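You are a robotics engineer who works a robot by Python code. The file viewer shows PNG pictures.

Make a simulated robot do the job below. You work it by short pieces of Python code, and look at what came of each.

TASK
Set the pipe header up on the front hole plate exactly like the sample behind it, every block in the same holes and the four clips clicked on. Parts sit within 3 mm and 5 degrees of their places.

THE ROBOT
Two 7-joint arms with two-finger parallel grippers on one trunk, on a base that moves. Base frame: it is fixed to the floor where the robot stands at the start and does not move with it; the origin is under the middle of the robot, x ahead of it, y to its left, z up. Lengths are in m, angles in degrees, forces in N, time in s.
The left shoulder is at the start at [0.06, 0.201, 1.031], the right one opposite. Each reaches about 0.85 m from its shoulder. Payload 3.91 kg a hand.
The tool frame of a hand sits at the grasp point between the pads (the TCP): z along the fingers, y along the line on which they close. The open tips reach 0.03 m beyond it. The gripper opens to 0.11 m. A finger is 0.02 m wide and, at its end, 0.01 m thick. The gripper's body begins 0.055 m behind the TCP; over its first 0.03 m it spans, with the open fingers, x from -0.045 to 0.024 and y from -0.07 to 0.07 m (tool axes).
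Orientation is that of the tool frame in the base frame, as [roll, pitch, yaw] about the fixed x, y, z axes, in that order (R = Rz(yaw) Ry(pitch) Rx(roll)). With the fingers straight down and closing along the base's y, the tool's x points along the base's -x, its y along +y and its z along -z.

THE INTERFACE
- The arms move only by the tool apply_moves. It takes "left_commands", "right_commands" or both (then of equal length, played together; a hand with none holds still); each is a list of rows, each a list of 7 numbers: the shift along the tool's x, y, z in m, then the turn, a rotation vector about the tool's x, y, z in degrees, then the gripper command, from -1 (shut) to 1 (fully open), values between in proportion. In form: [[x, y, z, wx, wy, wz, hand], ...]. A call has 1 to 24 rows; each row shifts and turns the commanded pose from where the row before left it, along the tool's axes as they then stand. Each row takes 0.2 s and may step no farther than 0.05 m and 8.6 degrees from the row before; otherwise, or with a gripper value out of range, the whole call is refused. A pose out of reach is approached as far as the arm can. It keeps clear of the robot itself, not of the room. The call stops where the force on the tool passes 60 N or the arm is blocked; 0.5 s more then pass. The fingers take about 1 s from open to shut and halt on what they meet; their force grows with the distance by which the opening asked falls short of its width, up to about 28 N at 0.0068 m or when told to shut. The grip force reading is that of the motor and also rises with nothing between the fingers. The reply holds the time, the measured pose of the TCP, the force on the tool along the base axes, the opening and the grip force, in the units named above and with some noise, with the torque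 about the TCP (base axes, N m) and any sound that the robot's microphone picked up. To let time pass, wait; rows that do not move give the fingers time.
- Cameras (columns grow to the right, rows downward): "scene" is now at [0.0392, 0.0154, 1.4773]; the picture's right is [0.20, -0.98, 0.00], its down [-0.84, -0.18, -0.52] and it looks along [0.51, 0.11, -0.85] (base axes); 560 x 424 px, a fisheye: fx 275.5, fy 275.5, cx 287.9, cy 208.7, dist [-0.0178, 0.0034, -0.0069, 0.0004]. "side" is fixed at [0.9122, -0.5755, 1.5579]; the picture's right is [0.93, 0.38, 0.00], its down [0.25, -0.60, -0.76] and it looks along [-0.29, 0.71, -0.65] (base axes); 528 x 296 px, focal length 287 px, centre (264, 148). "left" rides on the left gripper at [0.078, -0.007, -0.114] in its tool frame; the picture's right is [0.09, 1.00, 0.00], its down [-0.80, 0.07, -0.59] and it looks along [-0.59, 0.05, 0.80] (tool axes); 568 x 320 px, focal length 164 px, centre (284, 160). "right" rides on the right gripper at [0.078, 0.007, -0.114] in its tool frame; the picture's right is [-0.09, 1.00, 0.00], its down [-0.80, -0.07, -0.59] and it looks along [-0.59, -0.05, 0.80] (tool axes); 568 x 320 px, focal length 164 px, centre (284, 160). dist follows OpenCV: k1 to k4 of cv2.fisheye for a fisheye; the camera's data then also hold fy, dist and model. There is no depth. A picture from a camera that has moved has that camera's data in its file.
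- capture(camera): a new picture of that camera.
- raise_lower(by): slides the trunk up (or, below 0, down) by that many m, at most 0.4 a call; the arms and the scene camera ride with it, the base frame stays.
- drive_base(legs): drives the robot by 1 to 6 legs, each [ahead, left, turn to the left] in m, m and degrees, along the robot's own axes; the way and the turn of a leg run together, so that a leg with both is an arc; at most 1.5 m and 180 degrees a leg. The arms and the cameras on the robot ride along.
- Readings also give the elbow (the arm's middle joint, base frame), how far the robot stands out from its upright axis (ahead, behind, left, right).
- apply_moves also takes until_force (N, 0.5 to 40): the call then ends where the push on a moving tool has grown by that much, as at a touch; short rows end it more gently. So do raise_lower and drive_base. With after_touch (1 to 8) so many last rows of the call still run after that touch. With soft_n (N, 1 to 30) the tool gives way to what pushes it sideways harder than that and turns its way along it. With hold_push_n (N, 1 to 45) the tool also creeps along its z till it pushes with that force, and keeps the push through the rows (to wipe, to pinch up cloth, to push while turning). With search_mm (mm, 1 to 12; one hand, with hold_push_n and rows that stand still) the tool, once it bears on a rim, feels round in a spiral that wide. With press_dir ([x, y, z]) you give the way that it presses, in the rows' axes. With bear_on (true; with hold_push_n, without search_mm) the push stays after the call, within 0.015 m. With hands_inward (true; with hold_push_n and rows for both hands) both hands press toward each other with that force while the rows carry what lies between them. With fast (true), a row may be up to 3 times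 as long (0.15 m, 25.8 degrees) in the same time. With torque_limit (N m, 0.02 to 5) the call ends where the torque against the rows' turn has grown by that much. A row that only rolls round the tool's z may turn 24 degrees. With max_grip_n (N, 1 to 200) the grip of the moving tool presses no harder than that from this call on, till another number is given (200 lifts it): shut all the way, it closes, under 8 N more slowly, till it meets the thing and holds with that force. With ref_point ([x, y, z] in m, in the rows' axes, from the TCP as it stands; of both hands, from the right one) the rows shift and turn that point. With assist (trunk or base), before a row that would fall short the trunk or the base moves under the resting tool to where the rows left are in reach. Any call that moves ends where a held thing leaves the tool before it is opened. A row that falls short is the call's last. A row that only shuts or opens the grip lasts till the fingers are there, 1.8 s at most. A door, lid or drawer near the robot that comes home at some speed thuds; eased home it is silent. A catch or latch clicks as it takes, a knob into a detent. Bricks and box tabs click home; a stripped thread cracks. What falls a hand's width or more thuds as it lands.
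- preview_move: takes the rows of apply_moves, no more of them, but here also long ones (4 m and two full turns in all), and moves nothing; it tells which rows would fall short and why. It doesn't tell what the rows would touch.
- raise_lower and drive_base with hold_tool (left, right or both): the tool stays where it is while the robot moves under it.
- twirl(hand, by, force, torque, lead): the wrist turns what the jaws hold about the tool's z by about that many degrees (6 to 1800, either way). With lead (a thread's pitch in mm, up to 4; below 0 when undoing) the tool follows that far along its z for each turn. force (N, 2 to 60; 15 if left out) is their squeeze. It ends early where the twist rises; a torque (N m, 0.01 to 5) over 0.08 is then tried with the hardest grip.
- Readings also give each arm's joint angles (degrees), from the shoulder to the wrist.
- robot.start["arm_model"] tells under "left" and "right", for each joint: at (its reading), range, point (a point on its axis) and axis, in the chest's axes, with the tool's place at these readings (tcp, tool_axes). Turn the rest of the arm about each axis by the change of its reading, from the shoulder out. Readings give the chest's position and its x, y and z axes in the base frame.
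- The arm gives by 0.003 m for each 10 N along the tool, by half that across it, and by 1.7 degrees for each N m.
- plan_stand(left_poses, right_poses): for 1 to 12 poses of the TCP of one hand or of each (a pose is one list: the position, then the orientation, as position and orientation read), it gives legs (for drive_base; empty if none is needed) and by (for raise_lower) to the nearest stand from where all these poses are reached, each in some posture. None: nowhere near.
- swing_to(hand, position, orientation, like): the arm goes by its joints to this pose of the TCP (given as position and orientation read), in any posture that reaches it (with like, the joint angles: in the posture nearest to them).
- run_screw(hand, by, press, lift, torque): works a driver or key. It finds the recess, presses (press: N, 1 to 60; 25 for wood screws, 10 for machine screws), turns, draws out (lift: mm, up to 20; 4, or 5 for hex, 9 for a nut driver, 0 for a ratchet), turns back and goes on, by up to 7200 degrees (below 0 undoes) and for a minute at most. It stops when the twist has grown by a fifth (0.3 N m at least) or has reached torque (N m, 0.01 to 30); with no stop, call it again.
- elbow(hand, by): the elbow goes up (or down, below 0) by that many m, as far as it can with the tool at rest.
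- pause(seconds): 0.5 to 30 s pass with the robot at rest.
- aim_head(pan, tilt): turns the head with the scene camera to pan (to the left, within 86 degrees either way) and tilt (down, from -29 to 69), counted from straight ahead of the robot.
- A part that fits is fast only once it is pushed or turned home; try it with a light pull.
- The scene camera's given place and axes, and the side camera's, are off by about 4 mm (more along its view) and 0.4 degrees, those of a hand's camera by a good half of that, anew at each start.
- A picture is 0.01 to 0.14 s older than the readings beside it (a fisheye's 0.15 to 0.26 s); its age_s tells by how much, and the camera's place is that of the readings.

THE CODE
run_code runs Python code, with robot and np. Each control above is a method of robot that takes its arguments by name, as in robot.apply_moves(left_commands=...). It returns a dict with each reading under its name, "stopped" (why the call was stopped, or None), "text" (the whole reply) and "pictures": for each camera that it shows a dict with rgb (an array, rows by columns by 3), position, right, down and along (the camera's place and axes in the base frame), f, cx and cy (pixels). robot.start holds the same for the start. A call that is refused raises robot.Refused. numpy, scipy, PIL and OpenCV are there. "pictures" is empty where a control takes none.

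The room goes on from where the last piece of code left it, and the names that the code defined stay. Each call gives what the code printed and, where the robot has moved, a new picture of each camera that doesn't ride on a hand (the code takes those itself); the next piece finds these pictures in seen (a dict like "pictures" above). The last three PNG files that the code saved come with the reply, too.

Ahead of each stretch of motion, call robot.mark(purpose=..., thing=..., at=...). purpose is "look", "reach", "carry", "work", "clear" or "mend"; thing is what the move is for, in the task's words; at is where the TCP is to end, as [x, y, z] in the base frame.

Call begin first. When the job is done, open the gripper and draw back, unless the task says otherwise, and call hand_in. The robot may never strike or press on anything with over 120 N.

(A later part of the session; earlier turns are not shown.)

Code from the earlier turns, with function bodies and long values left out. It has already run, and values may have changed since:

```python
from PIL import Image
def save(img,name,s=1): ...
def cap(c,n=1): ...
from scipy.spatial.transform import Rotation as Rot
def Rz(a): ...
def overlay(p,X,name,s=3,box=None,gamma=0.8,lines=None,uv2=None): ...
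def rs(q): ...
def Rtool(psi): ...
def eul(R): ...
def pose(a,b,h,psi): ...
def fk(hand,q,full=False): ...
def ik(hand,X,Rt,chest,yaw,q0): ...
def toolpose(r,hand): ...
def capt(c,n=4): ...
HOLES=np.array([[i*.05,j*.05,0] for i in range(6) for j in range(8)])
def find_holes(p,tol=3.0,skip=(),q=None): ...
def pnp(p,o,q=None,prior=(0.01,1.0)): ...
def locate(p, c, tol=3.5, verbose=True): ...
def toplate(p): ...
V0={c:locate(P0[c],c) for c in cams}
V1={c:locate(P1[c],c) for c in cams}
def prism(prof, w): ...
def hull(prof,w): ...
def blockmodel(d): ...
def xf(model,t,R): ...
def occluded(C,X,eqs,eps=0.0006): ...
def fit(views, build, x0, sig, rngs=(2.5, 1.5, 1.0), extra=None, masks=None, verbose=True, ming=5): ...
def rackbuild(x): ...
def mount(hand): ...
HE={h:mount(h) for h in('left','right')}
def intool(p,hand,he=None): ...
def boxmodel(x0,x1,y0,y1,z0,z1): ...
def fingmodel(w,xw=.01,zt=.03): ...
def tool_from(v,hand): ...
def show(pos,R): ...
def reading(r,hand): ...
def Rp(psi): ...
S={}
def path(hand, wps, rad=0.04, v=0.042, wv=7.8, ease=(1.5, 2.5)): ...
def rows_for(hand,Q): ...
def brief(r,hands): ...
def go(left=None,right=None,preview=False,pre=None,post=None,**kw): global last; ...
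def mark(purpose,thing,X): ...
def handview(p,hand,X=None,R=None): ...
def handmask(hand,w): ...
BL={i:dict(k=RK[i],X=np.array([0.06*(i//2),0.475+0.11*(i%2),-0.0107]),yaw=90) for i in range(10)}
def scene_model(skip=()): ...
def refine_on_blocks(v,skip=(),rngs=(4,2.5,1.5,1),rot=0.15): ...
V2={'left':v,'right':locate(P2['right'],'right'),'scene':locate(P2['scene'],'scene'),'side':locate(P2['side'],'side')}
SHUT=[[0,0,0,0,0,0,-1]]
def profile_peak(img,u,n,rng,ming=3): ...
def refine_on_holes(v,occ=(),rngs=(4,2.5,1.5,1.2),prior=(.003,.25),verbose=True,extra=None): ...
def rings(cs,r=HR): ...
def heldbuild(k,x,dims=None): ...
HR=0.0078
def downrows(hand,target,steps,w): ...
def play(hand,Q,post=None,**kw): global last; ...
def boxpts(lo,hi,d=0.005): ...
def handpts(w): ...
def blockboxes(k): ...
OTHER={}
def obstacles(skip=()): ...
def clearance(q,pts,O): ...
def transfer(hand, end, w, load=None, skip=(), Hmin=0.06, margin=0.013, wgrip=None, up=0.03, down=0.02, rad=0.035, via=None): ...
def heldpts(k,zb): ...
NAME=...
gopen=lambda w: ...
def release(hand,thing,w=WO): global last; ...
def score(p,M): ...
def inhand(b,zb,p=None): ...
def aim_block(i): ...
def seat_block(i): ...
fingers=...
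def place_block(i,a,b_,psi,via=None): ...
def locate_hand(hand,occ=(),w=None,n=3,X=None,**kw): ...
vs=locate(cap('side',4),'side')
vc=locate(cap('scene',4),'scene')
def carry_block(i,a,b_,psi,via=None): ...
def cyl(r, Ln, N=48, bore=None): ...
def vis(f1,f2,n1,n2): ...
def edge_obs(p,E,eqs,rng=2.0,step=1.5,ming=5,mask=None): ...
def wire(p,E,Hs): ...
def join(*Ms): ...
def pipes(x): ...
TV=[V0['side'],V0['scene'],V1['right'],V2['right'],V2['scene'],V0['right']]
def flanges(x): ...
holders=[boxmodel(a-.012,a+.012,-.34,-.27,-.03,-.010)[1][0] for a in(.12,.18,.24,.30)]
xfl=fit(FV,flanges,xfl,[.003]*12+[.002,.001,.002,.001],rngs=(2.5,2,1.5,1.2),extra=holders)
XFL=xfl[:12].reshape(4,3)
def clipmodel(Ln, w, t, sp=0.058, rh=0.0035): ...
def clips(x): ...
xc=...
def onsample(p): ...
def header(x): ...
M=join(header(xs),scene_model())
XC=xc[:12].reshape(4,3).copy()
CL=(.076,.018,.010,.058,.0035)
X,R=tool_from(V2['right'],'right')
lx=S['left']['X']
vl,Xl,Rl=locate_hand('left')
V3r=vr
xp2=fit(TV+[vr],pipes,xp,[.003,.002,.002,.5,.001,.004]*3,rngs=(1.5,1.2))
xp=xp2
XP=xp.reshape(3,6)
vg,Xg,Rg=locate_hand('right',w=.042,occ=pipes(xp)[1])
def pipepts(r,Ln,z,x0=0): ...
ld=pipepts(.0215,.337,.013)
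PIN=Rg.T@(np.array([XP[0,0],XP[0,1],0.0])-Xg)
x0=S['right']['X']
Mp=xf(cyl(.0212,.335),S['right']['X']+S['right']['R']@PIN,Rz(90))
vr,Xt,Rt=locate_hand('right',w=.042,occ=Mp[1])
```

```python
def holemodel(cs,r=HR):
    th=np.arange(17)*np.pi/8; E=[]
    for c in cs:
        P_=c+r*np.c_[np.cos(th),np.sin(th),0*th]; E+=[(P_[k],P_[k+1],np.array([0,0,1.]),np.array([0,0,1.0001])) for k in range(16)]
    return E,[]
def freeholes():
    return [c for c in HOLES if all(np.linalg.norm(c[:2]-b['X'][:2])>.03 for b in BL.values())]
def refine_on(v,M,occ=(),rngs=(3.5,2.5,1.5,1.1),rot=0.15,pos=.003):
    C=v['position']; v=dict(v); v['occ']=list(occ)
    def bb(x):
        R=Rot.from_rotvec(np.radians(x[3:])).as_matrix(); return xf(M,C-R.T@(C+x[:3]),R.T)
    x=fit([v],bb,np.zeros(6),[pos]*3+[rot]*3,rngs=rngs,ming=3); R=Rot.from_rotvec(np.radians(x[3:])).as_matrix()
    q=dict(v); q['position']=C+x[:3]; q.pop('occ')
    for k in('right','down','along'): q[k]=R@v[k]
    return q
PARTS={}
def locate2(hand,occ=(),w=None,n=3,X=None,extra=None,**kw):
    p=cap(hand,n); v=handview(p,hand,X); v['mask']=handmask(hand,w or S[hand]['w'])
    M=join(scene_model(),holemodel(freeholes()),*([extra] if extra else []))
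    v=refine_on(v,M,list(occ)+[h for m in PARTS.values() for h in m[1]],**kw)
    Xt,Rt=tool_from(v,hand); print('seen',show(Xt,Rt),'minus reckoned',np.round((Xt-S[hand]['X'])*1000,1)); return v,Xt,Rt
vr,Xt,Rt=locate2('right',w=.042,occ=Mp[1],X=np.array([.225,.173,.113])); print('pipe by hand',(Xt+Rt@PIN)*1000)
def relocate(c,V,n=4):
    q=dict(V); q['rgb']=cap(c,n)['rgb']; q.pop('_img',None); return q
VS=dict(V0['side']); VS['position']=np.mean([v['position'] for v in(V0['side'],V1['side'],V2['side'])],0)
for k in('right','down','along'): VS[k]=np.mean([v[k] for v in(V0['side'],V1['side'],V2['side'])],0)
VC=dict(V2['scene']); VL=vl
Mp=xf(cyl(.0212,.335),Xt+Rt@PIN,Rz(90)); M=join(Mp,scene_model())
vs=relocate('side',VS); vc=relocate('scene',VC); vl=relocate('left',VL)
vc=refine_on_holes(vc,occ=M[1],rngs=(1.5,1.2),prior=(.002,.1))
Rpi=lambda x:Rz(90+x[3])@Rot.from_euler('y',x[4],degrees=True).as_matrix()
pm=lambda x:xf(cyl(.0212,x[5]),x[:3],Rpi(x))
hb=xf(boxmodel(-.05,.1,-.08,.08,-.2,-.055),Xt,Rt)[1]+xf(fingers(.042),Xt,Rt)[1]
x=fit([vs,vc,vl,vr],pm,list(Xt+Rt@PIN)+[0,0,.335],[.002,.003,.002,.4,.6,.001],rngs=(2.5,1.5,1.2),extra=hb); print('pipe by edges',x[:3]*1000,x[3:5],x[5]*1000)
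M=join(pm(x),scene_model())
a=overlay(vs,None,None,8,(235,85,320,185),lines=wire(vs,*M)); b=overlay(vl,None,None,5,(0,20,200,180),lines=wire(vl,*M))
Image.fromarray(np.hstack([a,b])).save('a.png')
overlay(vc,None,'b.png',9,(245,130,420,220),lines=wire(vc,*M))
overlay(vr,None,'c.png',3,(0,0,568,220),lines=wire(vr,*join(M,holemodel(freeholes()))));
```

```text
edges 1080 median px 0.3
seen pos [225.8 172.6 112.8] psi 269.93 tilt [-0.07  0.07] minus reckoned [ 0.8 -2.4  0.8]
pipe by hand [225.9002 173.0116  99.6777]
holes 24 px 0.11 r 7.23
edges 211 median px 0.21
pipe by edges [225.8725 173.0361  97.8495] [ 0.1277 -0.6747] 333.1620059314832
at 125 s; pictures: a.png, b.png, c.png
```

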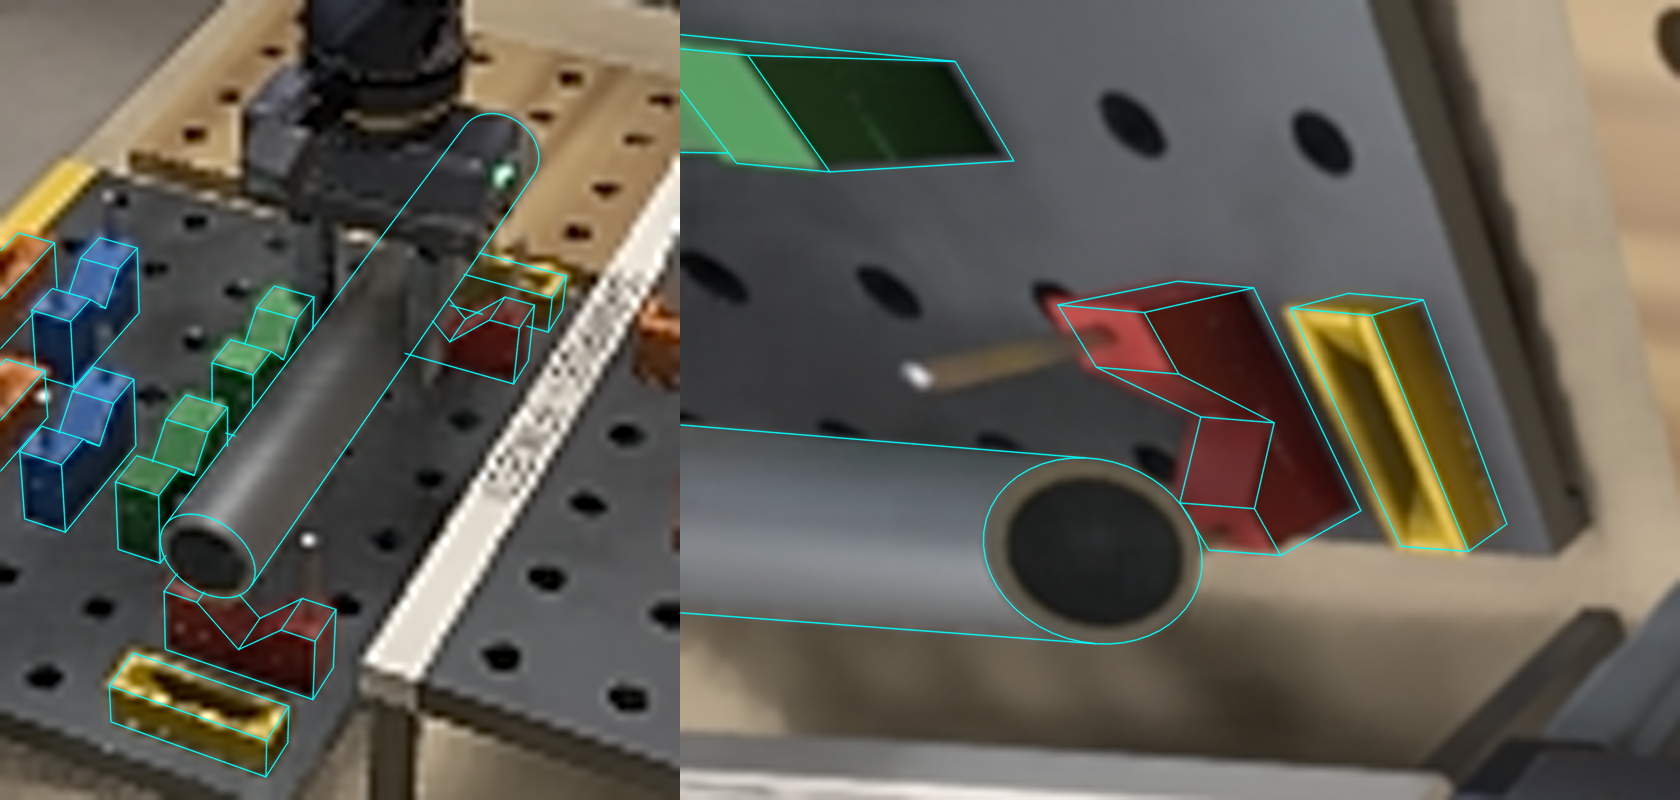

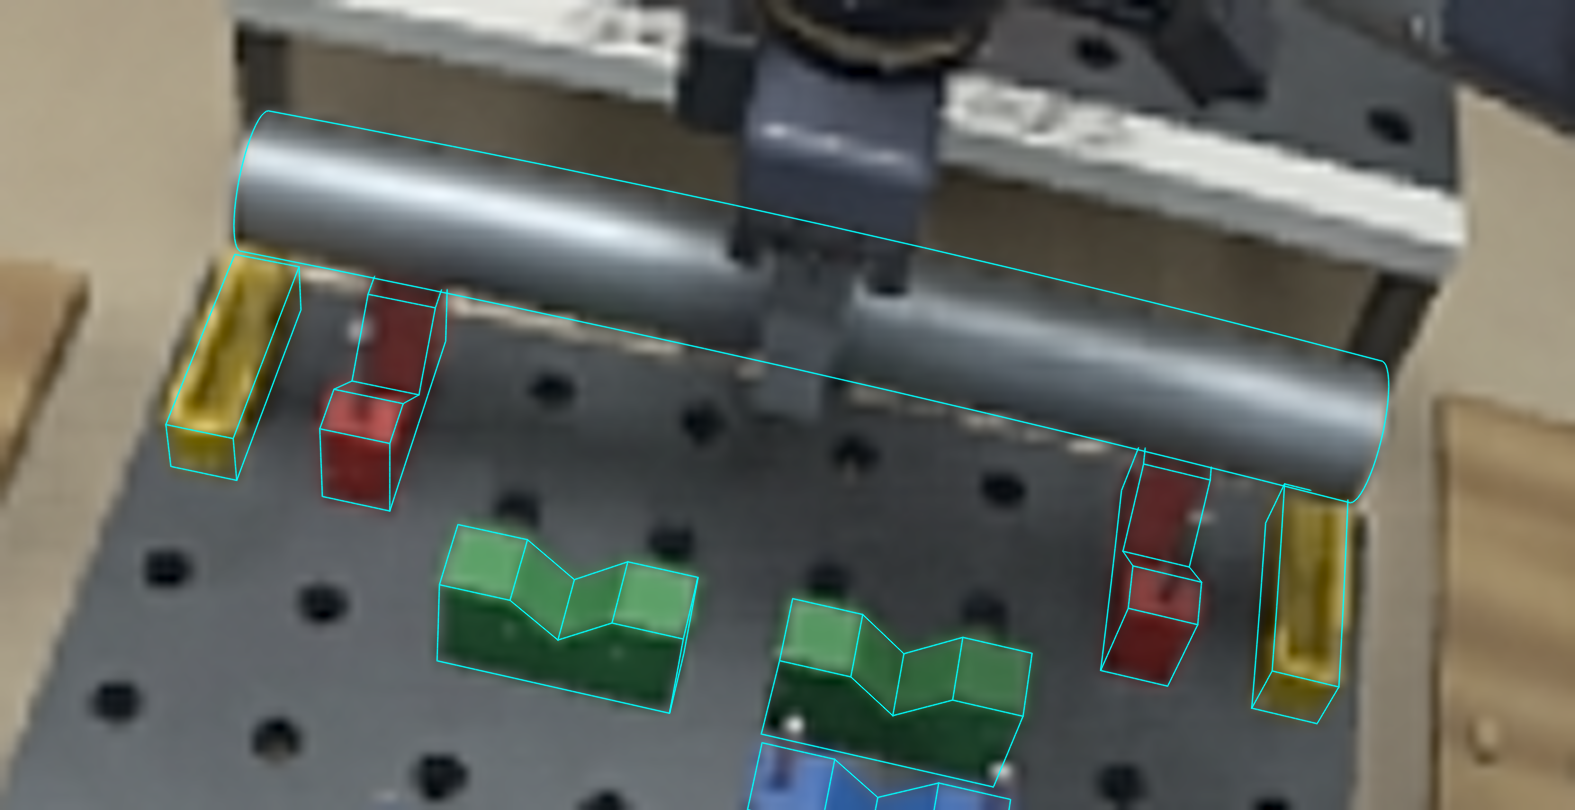

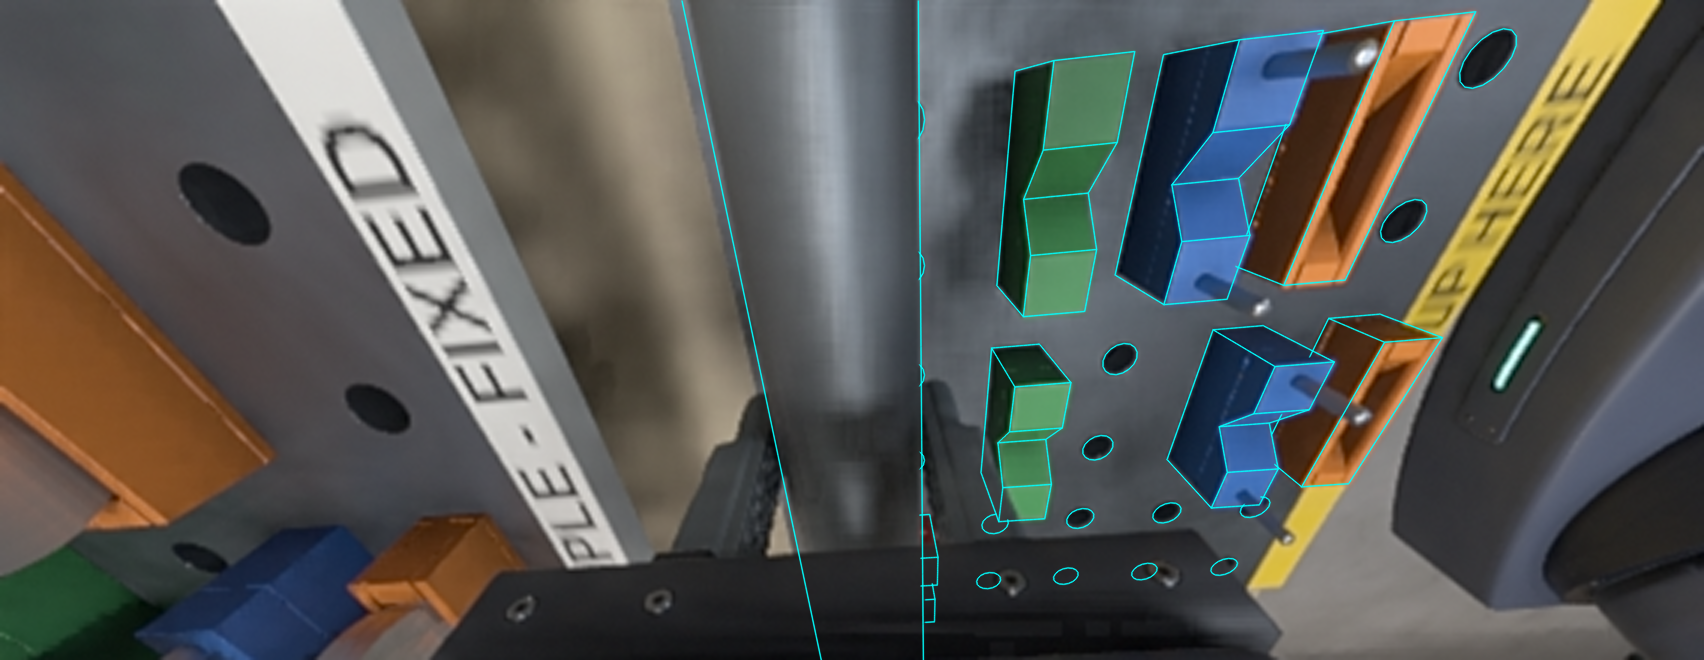

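```python
S['right']['X']=Xt.copy(); tx=Xt+np.array([.225,.175,.0455])-np.array([.2259,.1730,.0987])
r=play('right',downrows('right',tx,tx[2]+np.array([.046,.036,.026,.016,.008,.004,.002,0,-.0015]),0),until_force=14)
vs=relocate('side',VS); vc=relocate('scene',vc); vl=relocate('left',VL)
vr,Xt,Rt=locate2('right',w=.042,occ=xf(cyl(.0212,.335),np.array([.225,.175,.0455]),Rz(90))[1]); print('pipe by hand',(Xt+Rt@PIN)*1000)
hb=xf(boxmodel(-.05,.1,-.08,.08,-.2,-.055),Xt,Rt)[1]+xf(fingers(.042),Xt,Rt)[1]
x=fit([vs,vc,vl],pm,[.225,.175,.0455,0,0,.334],[.002,.003,.002,.4,.6,.001],rngs=(2.5,1.5,1.2),extra=hb+scene_model()[1]); print('pipe by edges',x[:3]*1000,x[3:5],x[5]*1000)
M=join(pm(x),scene_model())
a=overlay(vs,None,None,8,(235,85,320,185),lines=wire(vs,*M)); b=overlay(vl,None,None,5,(0,20,200,180),lines=wire(vl,*M))
Image.fromarray(np.hstack([a,b])).save('a.png')
```

```text
right t 127.7 stop None | read pos [225.1 173.8  56.8] psi 269.92 tilt [-0.2  0. ] | F [-1.1 -1.4 -2.1] M [-0.09  0.07  0.01] w 0.0414 gf 26.5 q [-10  54  24  79 -41  67 -38]
  >> ["right joints allow a turn about the tool's z of: [270.0, -140.0]"]
edges 1123 median px 0.26
seen pos [224.7 173.8  61.1] psi 269.75 tilt [0.02 0.09] minus reckoned [-0.2 -0.8  3. ]
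pipe by hand [224.856  174.181   47.9944]
edges 224 median px 0.21
pipe by edges [225.2222 175.1648  45.1052] [ 0.1273 -0.0867] 333.74245141062374
at 128 s; pictures: scene, side, a.png
```

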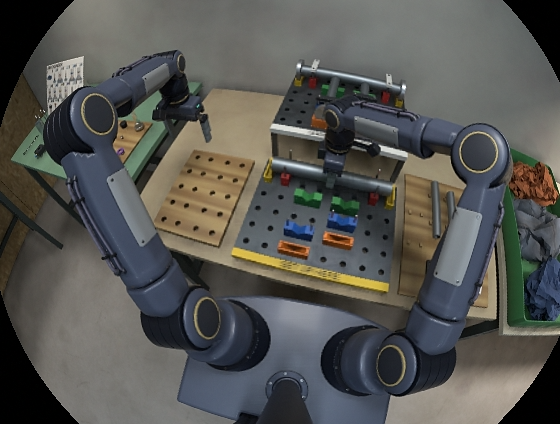

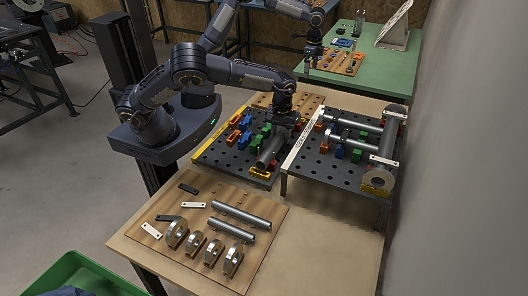

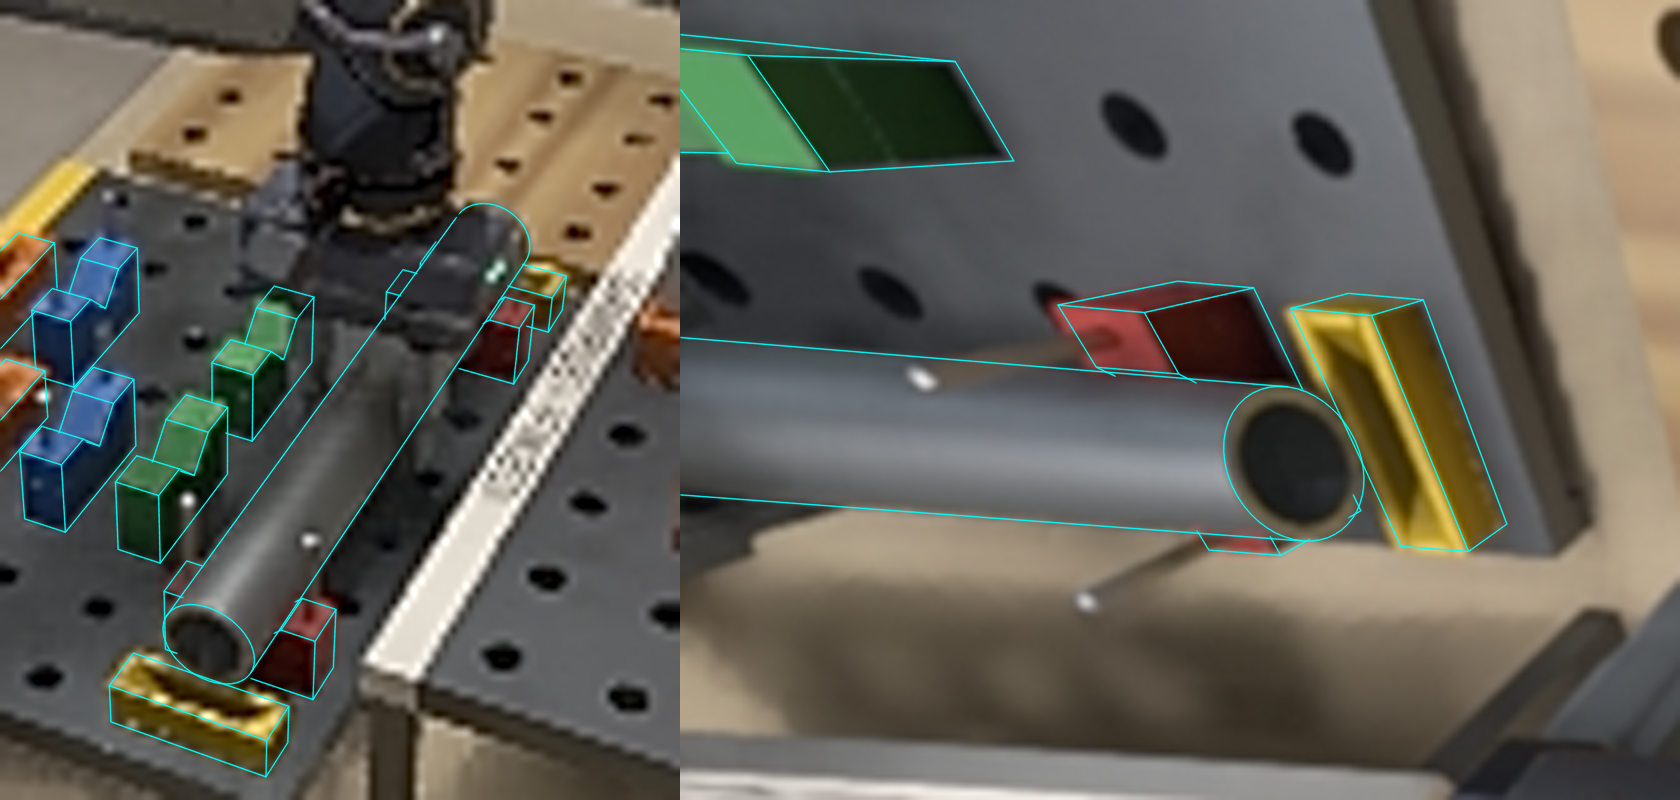

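```python
PARTS['main']=xf(cyl(.0212,.334),np.array([.225,.1748,.0455]),Rz(90)); OTHER['mainP']=((.2038,.008,.024),(.2462,.342,.067))
S['right']['X']=np.array([Xt[0],Xt[1]+.0004,Xt[2]-.0005])
e=np.array([.0016,0,-.0028]); HE['right']=(HE['right'][0]+e,HE['right'][1]); S['right']['X']=S['right']['X']-S['right']['R']@e
release('right','main pipe',0.056)
end=np.array([.2405,-.1604,.052,180])
wps=transfer('right',end,0.042,up=.04,down=.01,via=(.21,.0,225))
mark('reach','long branch pipe',(.2405,-.1604,.0125)); r=go(right=wps)
vr,Xt,Rt=locate2('right',occ=pipes(xp)[1][1:])
def two(x): return join(*[xf(cyl(.0134,x[4+5*i]),x[5*i:5*i+3],Rz(x[5*i+3])) for i in range(2)])
vs=relocate('side',VS)
x2=fit([vr,V3r,V0['side'],V2['right'],V2['scene']],two,[.2408,-.1604,-.008,0,.196,.2403,-.2187,-.008,0,.146],[.002,.002,.001,.4,.002]*2,rngs=(2,1.5,1.2)); print(np.round(x2.reshape(2,5)*[1000,1000,1000,1,1000],1))
overlay(vr,None,'a.png',3,(0,0,568,220),lines=wire(vr,*join(two(x2),scene_model(),PARTS['main'],holemodel(freeholes()),flanges(xfl))));
```

```text
arc height 0.128 tightest R8
right t 132.5 stop None | read pos [ 242.4 -161.7   46.7] psi 180.32 tilt [-0.1  0.1] | F [1.2 1.  0.2] M [-0.02  0.03 -0.01] w 0.042 gf 0.0 q [ 16  36   4  84 -26  58   3]
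  >> ["right joints allow a turn about the tool's z of: [220.0, -190.0]"]
edges 201 median px 0.26
seen pos [ 238.7 -159.2   57.6] psi 179.59 tilt [ 0.16 -1.69] minus reckoned [-1.8  1.2  5.6]
edges 873 median px 0.19
[[ 240.3 -161.    -7.6   -0.3  196.5]
 [ 240.1 -219.    -8.1    0.   145.7]]
at 133 s; pictures: scene, side, a.png
```

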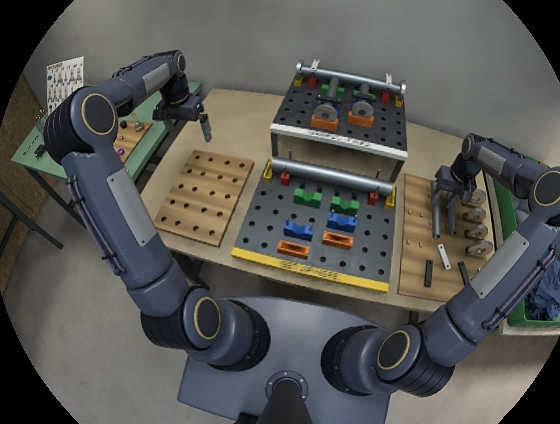

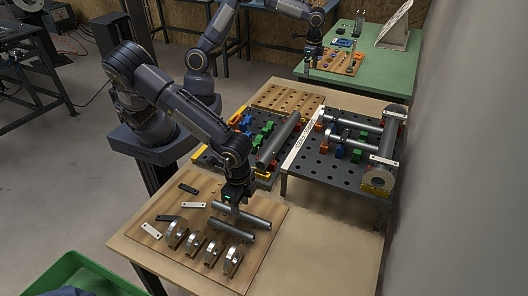

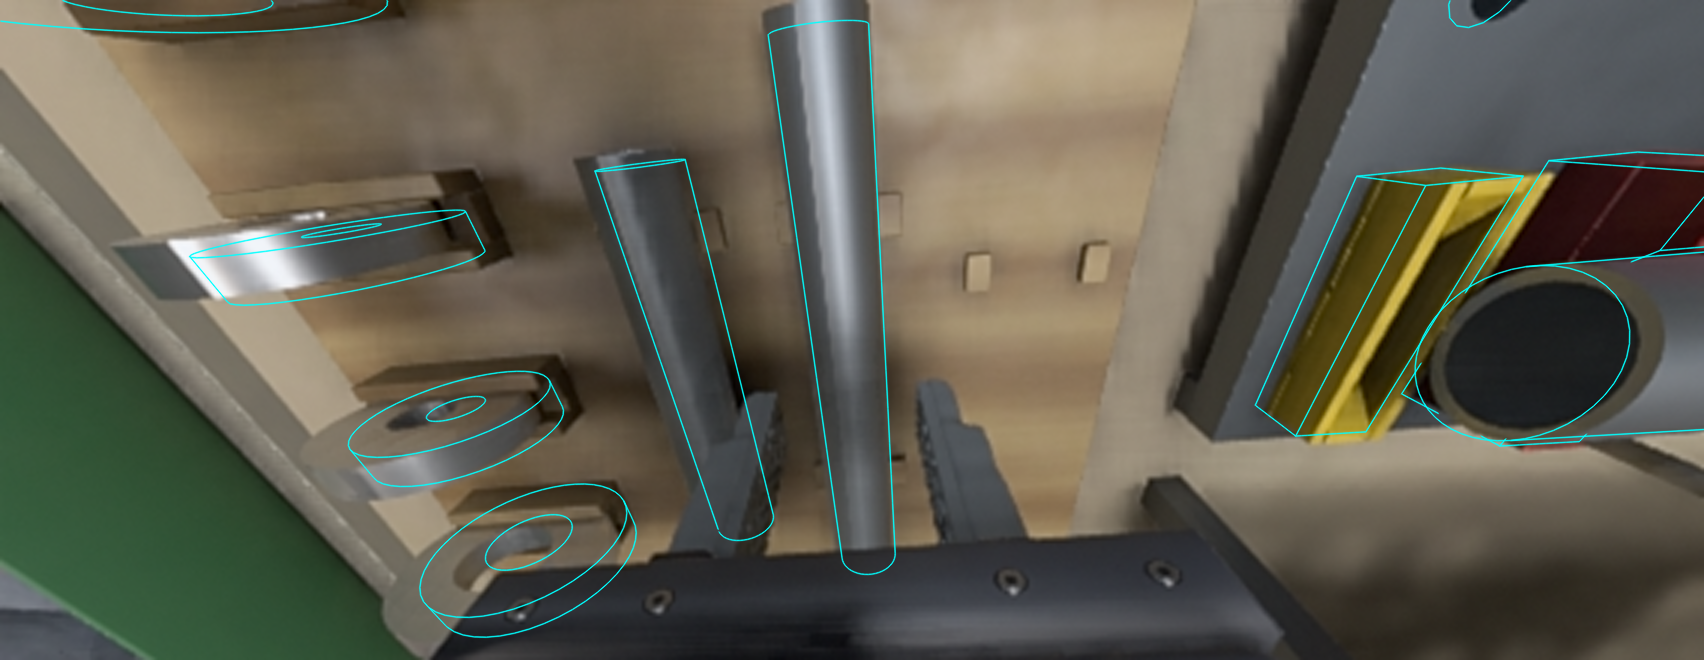

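```python
TRAY={'F%d'%i:xf(cyl((.04,.032,.032,.04)[i],.012,bore=(.017,.0095,.0095,.017)[i]),XFL[i],np.eye(3)) for i in range(4)}
TRAY.update({'C%d'%i:xf(clipmodel(*CL),np.array([XC[i,0],XC[i,1],-.011]),Rz(XC[i,2])) for i in range(4)})
TRAY['long']=xf(cyl(.0134,.196),np.array([.2408,-.1604,-.0078]),np.eye(3)); TRAY['short']=xf(cyl(.0134,.146),np.array([.2403,-.2187,-.0078]),np.eye(3))
BOARD=join(boxmodel(-.04,.36,-.36,-.06,-.027,-.021),boxmodel(-.045,.275,-.025,.375,-.012,0))
def everything(skip=()):
    return join(scene_model(),holemodel(freeholes()),*[m for k,m in list(PARTS.items())+list(TRAY.items()) if k not in skip])
def locate3(hand,occ=(),w=None,n=3,X=None,skip=(),p=None,**kw):
    p=p or cap(hand,n); v=handview(p,hand,X); v['mask']=handmask(hand,w or S[hand]['w'])
    v=refine_on(v,everything(skip),list(occ)+holders,**kw)
    Xt,Rt=tool_from(v,hand); print('seen',show(Xt,Rt),'minus reckoned',np.round((Xt-S[hand]['X'])*1000,1)); return v,Xt,Rt
vr,Xt,Rt=locate3('right',X=np.array([.2405,-.161,.048]),rngs=(5,3.5,2.5,1.5,1.1))
overlay(vr,None,'a.png',3,(0,0,568,220),lines=wire(vr,*everything()));
```

```text
edges 762 median px 0.23
seen pos [ 241.9 -160.1   47.8] psi 180.28 tilt [-0.33 -0.09] minus reckoned [ 1.4  0.3 -4.2]
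at 133 s; pictures: a.png
```

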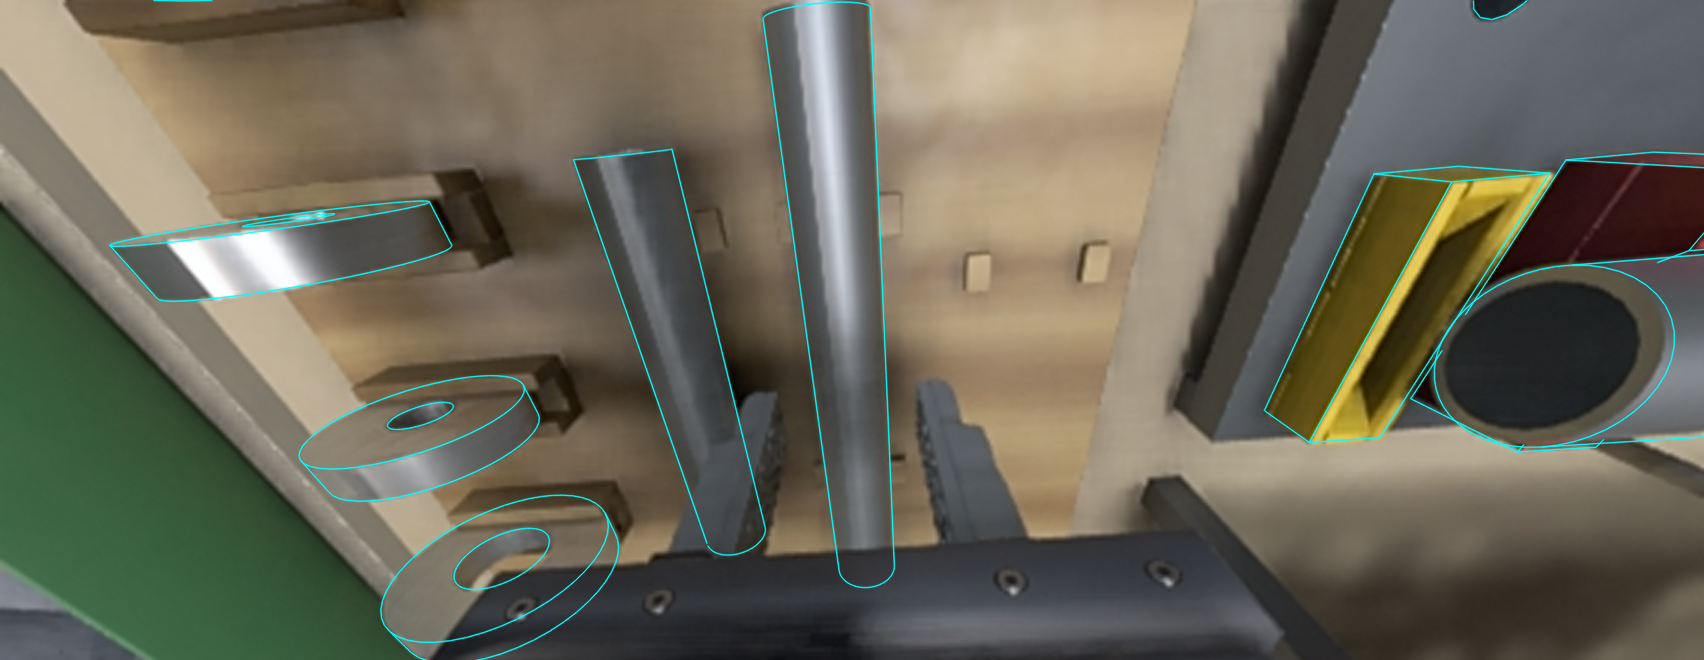

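```python
V4r=vr; vl=relocate('left',VL); vs=relocate('side',VS); vc=relocate('scene',vc)
pm2=lambda x:xf(cyl(.0212,x[3],bore=.018),x[:3],Rz(90))
x=fit([vr,vl,vs,vc],pm2,[.225,.174,.0455,.335],[.001,.002,.001,.002],rngs=(3,2,1.2),extra=scene_model()[1]); print(x*1000)
a=overlay(vr,None,None,6,(430,40,568,170),lines=wire(vr,*join(pm2(x),scene_model()))); b=overlay(vl,None,None,6,(60,40,190,170),lines=wire(vl,*join(pm2(x),scene_model())))
Image.fromarray(np.hstack([a,b])).save('a.png')
x2=fit([vr,V3r,V0['side'],V2['right'],V2['scene']],two,[.2408,-.1604,-.008,0,.196,.2403,-.2187,-.008,0,.146],[.002,.002,.001,.4,.002]*2,rngs=(2,1.5,1.2)); print(np.round(x2.reshape(2,5)*[1000,1000,1000,1,1000],1))
S['right']['X']=Xt.copy(); S['right']['R']=Rp(180.25); S['right']['psi']=180.25
r=go(right=[(x2[0],x2[1],.04,180,.042),(x2[0],x2[1],.0125,180,.042)],post=SHUT,v=.022)
vg,Xg,Rg=locate3('right',w=.027)
overlay(vg,None,'b.png',3,(0,0,568,220),lines=wire(vg,*everything()));
```

```text
edges 544 median px 0.3
[225.2717 174.6826  43.7011 332.4744]
edges 936 median px 0.17
[[ 240.3 -160.8   -7.7   -0.1  196.3]
 [ 240.  -219.    -8.    -0.   145.7]]
right t 134.7 stop None | read pos [ 240.5 -160.9   11.5] psi 179.72 tilt [-0.4  0.1] | F [-0.3  0.7  1. ] M [ 0.04 -0.02  0.  ] w 0.0264 gf 28.2 q [ 17  40   2  85 -26  53   4]
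  >> ["right joints allow a turn about the tool's z of: [220.0, -190.0]"]
edges 600 median px 0.2
seen pos [ 240.3 -160.4   12.5] psi 179.86 tilt [-0.36 -0.09] minus reckoned [0.1 0.4 0. ]
at 135 s; pictures: scene, side, a.png, b.png
```

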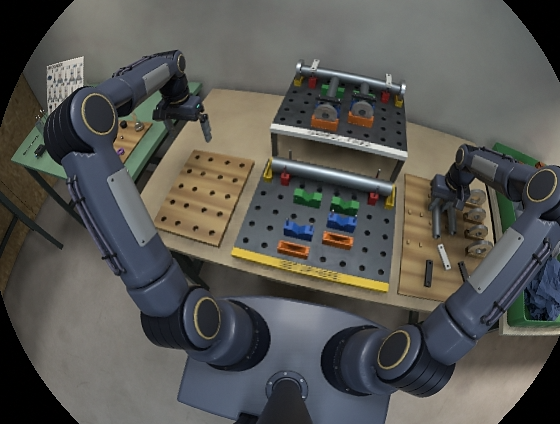

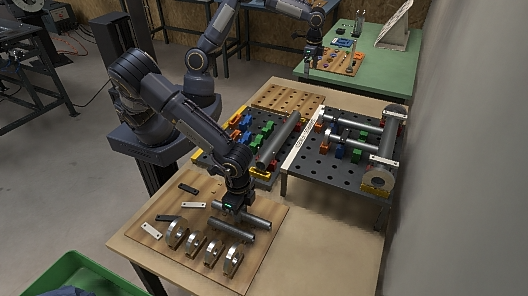

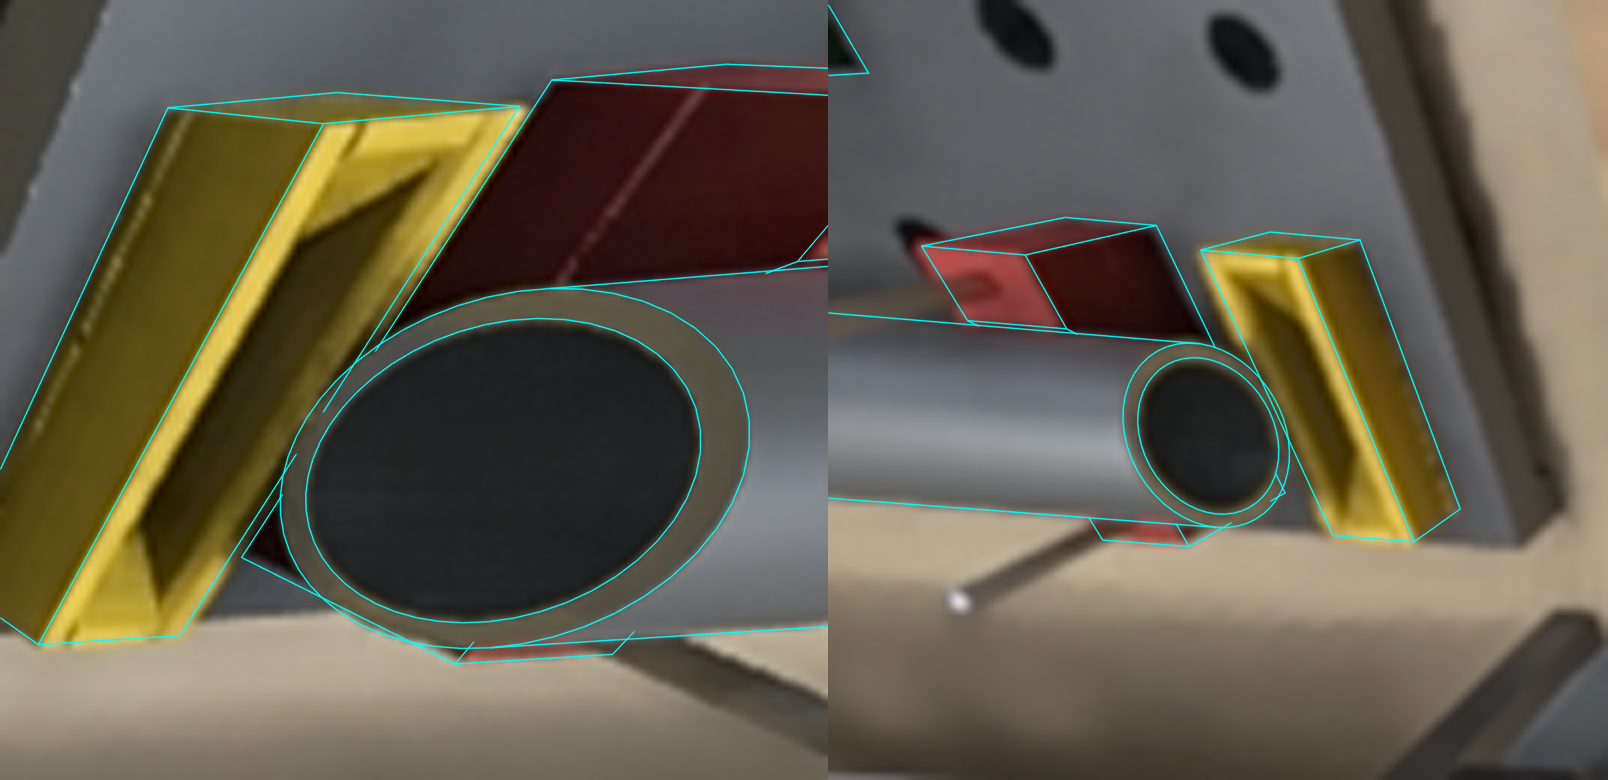

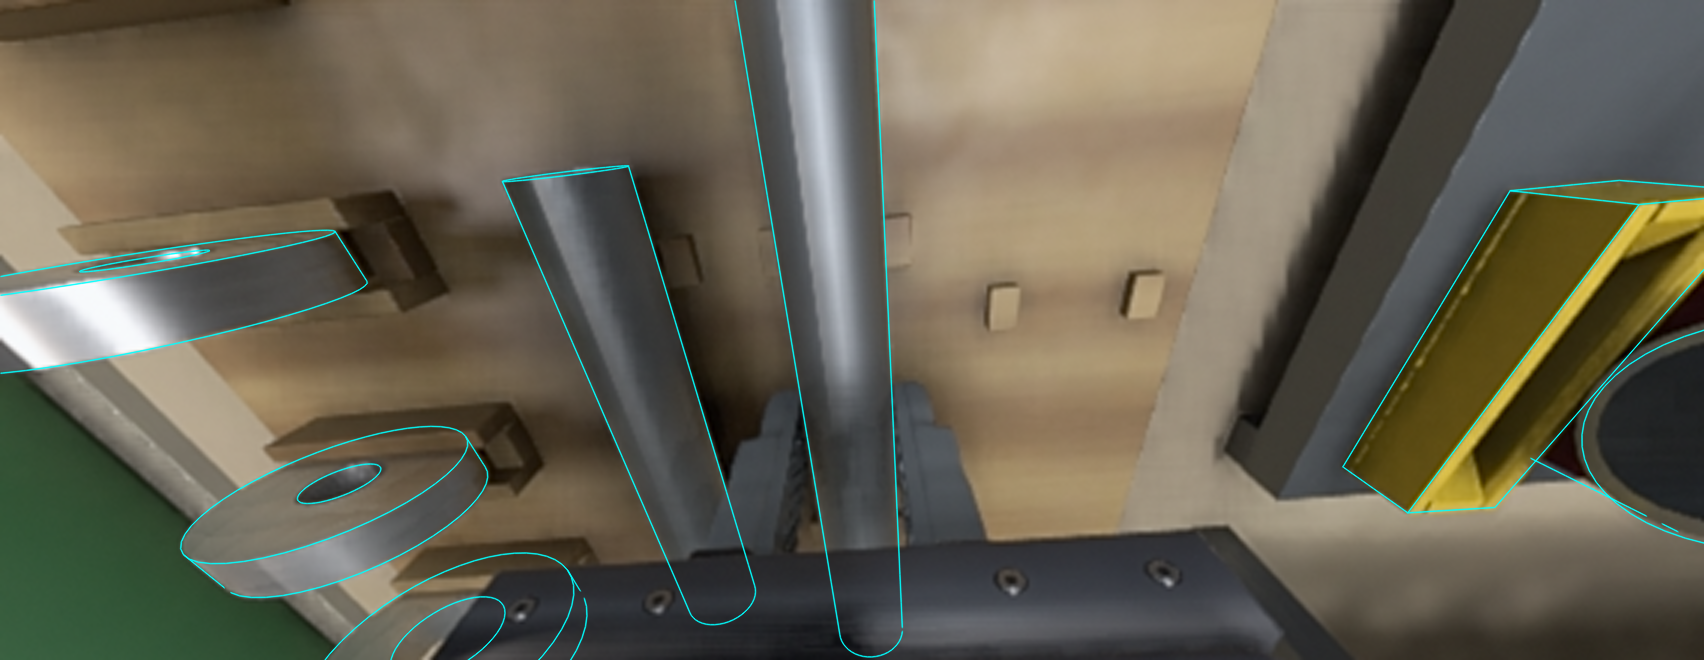

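```python
PARTS['main']=xf(cyl(.0212,.333),np.array([.225,.1747,.0445]),Rz(90))
def carry_pipe(name,cen,Ln,tgt,Xg,Rg,label):
    global PIN
    S['right']['X']=Xg.copy(); PIN=Rg.T@(np.array(cen)-Xg); print('in hand',PIN*1000)
    TRAY.pop(name); OTHER.pop(name)
    tx=np.array(tgt)-Rp(180)@PIN
    wps=transfer('right',np.r_[tx+[-.004,0,.024],180],0,load=pipepts(.0137,Ln+.001,PIN[2],PIN[0]),wgrip=.027,up=.02,down=.012,margin=.014)
    mark('carry',label,tx); go(right=wps,v=.038)
    return look_pipe(Ln)
def look_pipe(Ln):
    global vs,vc,vl
    X0=reading(last,'right')[0]+[-.0005,.0005,.001]; X0=(X0+S['right']['X'])/2
    Mp=xf(cyl(.0134,Ln),X0+S['right']['R']@PIN,np.eye(3))
    vr,Xt,Rt=locate3('right',w=.027,occ=Mp[1],X=X0); c=Xt+Rt@PIN; print('pipe by hand',c*1000)
    vs=relocate('side',VS); vc=relocate('scene',vc); vl=relocate('left',VL)
    hb=xf(boxmodel(-.05,.1,-.08,.08,-.2,-.055),Xt,Rt)[1]+xf(fingers(.027),Xt,Rt)[1]
    pb=lambda x:xf(cyl(.0134,x[5]),x[:3],Rz(x[3])@Rot.from_euler('y',x[4],degrees=True).as_matrix())
    x=fit([vs,vl,vr],pb,list(c)+[0,0,Ln],[.002,.002,.002,.4,.6,.0005],rngs=(2,1.5,1.2),extra=hb+everything()[1]); print('pipe by edges',x[:3]*1000,x[3:5],x[5]*1000)
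    M=join(pb(x),everything())
    a=overlay(vs,None,None,9,(200,95,310,185),lines=wire(vs,*M)); b=overlay(vl,None,None,5,(0,0,130,162),lines=wire(vl,*M))
    Image.fromarray(np.hstack([a,b])).save('a.png')
    overlay(vr,None,'b.png',3,(0,0,568,220),lines=wire(vr,*M))
    return Xt,Rt,c,x
Xt,Rt,c,x=carry_pipe('long',[.2404,-.1606,-.0078],.196,[.105,.225,.045],Xg,Rg,'long branch pipe')
```

```text
in hand [-0.1841 -0.187  20.3294]
arc height 0.139 tightest sample
right t 138.5 stop None | read pos [101.3 225.6  91.1] psi 179.72 tilt [-0.4  0. ] | F [ 0.6 -1.  -4. ] M [-0.01 -0.02 -0.01] w 0.0264 gf 28.1 q [-30  42  12  97 -27  59  61]
  >> ["right joints allow a turn about the tool's z of: [180.0, -260.0]"]
edges 1448 median px 0.22
seen pos [101.6 225.5  90.6] psi 179.78 tilt [-0.58 -0.06] minus reckoned [0.8 0.3 1.2]
pipe by hand [101.6085 225.2873  70.2365]
edges 90 median px 0.19
pipe by edges [101.0901 225.0101  69.1032] [-0.7505  1.1245] 195.27792512179207
at 139 s; pictures: scene, side, a.png, b.png
```

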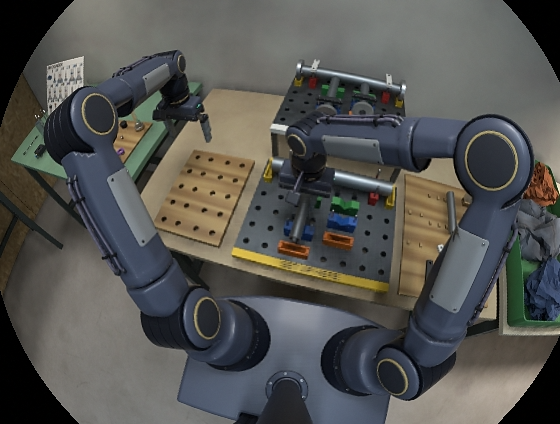

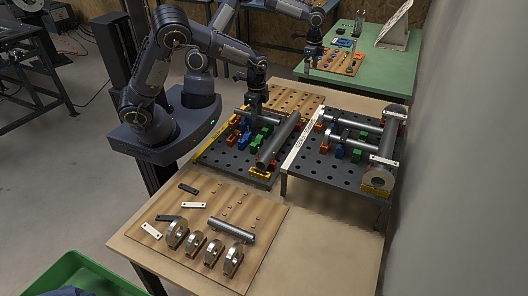

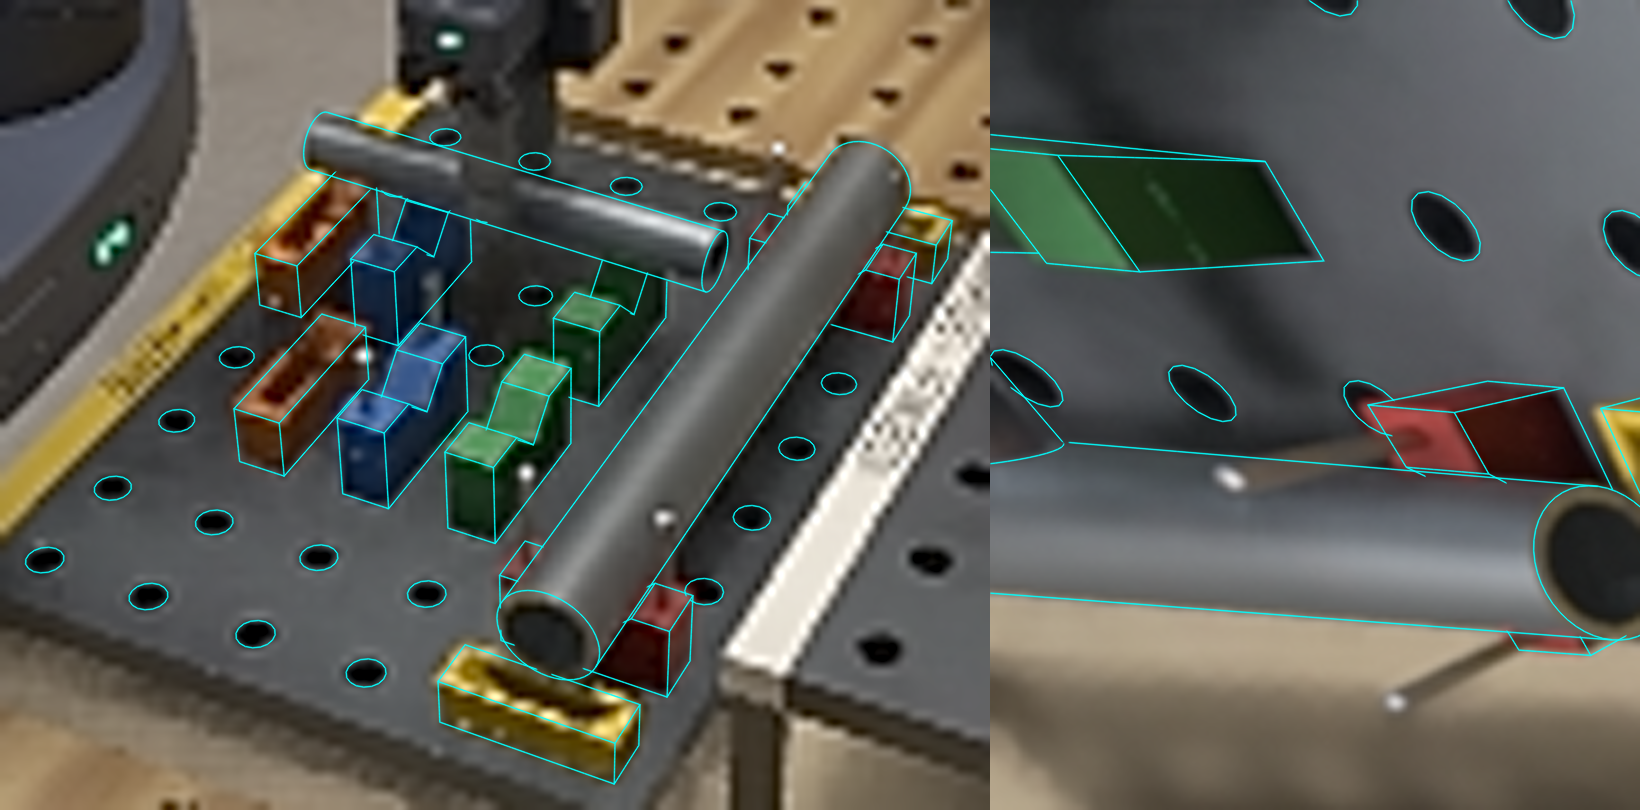

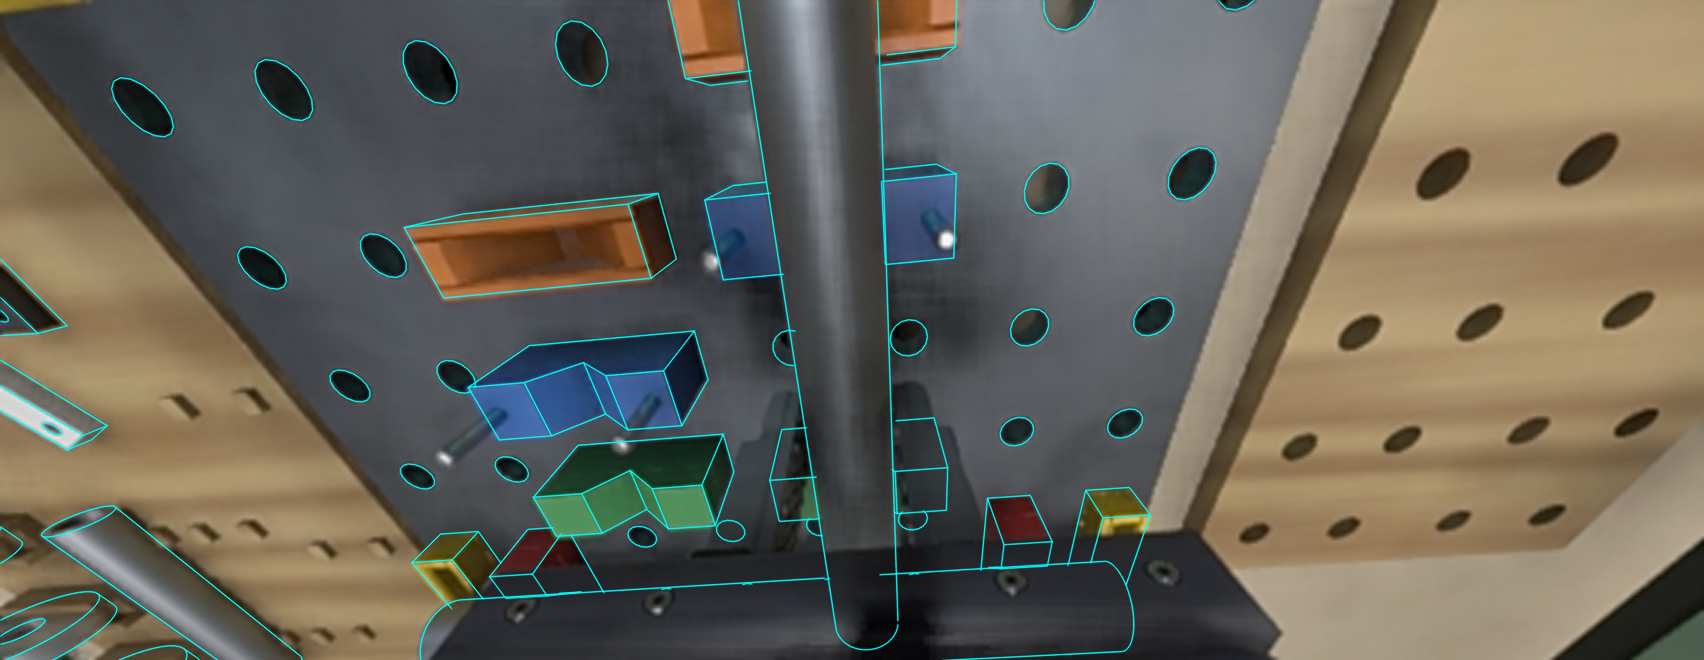

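```python
def seat_pipe(Xt,c,tgt):
    S['right']['X']=Xt.copy(); tx=Xt+np.array(tgt)-c
    Q=[np.r_[tx+[da,0,dz],180,0] for da,dz in((-.003,.019),(-.0025,.014),(-.002,.009),(-.0015,.005),(-.0005,.0025),(0,.001),(0,0),(0,-.001))]
    return play('right',Q,until_force=10)
r=seat_pipe(Xt,np.array([.1014,.2252,.0700]),[.1052,.225,.045])
Xt,Rt,c,x=look_pipe(.196)
```

```text
right t 140.3 stop None | read pos [106.1 224.5  64.9] psi 179.72 tilt [-0.4  0. ] | F [-1.2 -0.2 -1.2] M [0.02 0.05 0.06] w 0.0264 gf 28.1 q [-30  45  11  97 -29  55  62]
  >> ["right joints allow a turn about the tool's z of: [180.0, -260.0]"]
edges 1241 median px 0.24
seen pos [105.6 225.4  65.6] psi 179.76 tilt [-0.29 -0.26] minus reckoned [0.2 0.1 1.1]
pipe by hand [105.7088 225.1267  45.2955]
edges 80 median px 0.13
pipe by edges [105.5909 221.7409  43.9716] [-0.281  -0.0371] 196.35983512240816
at 140 s; pictures: scene, side, a.png, b.png
```

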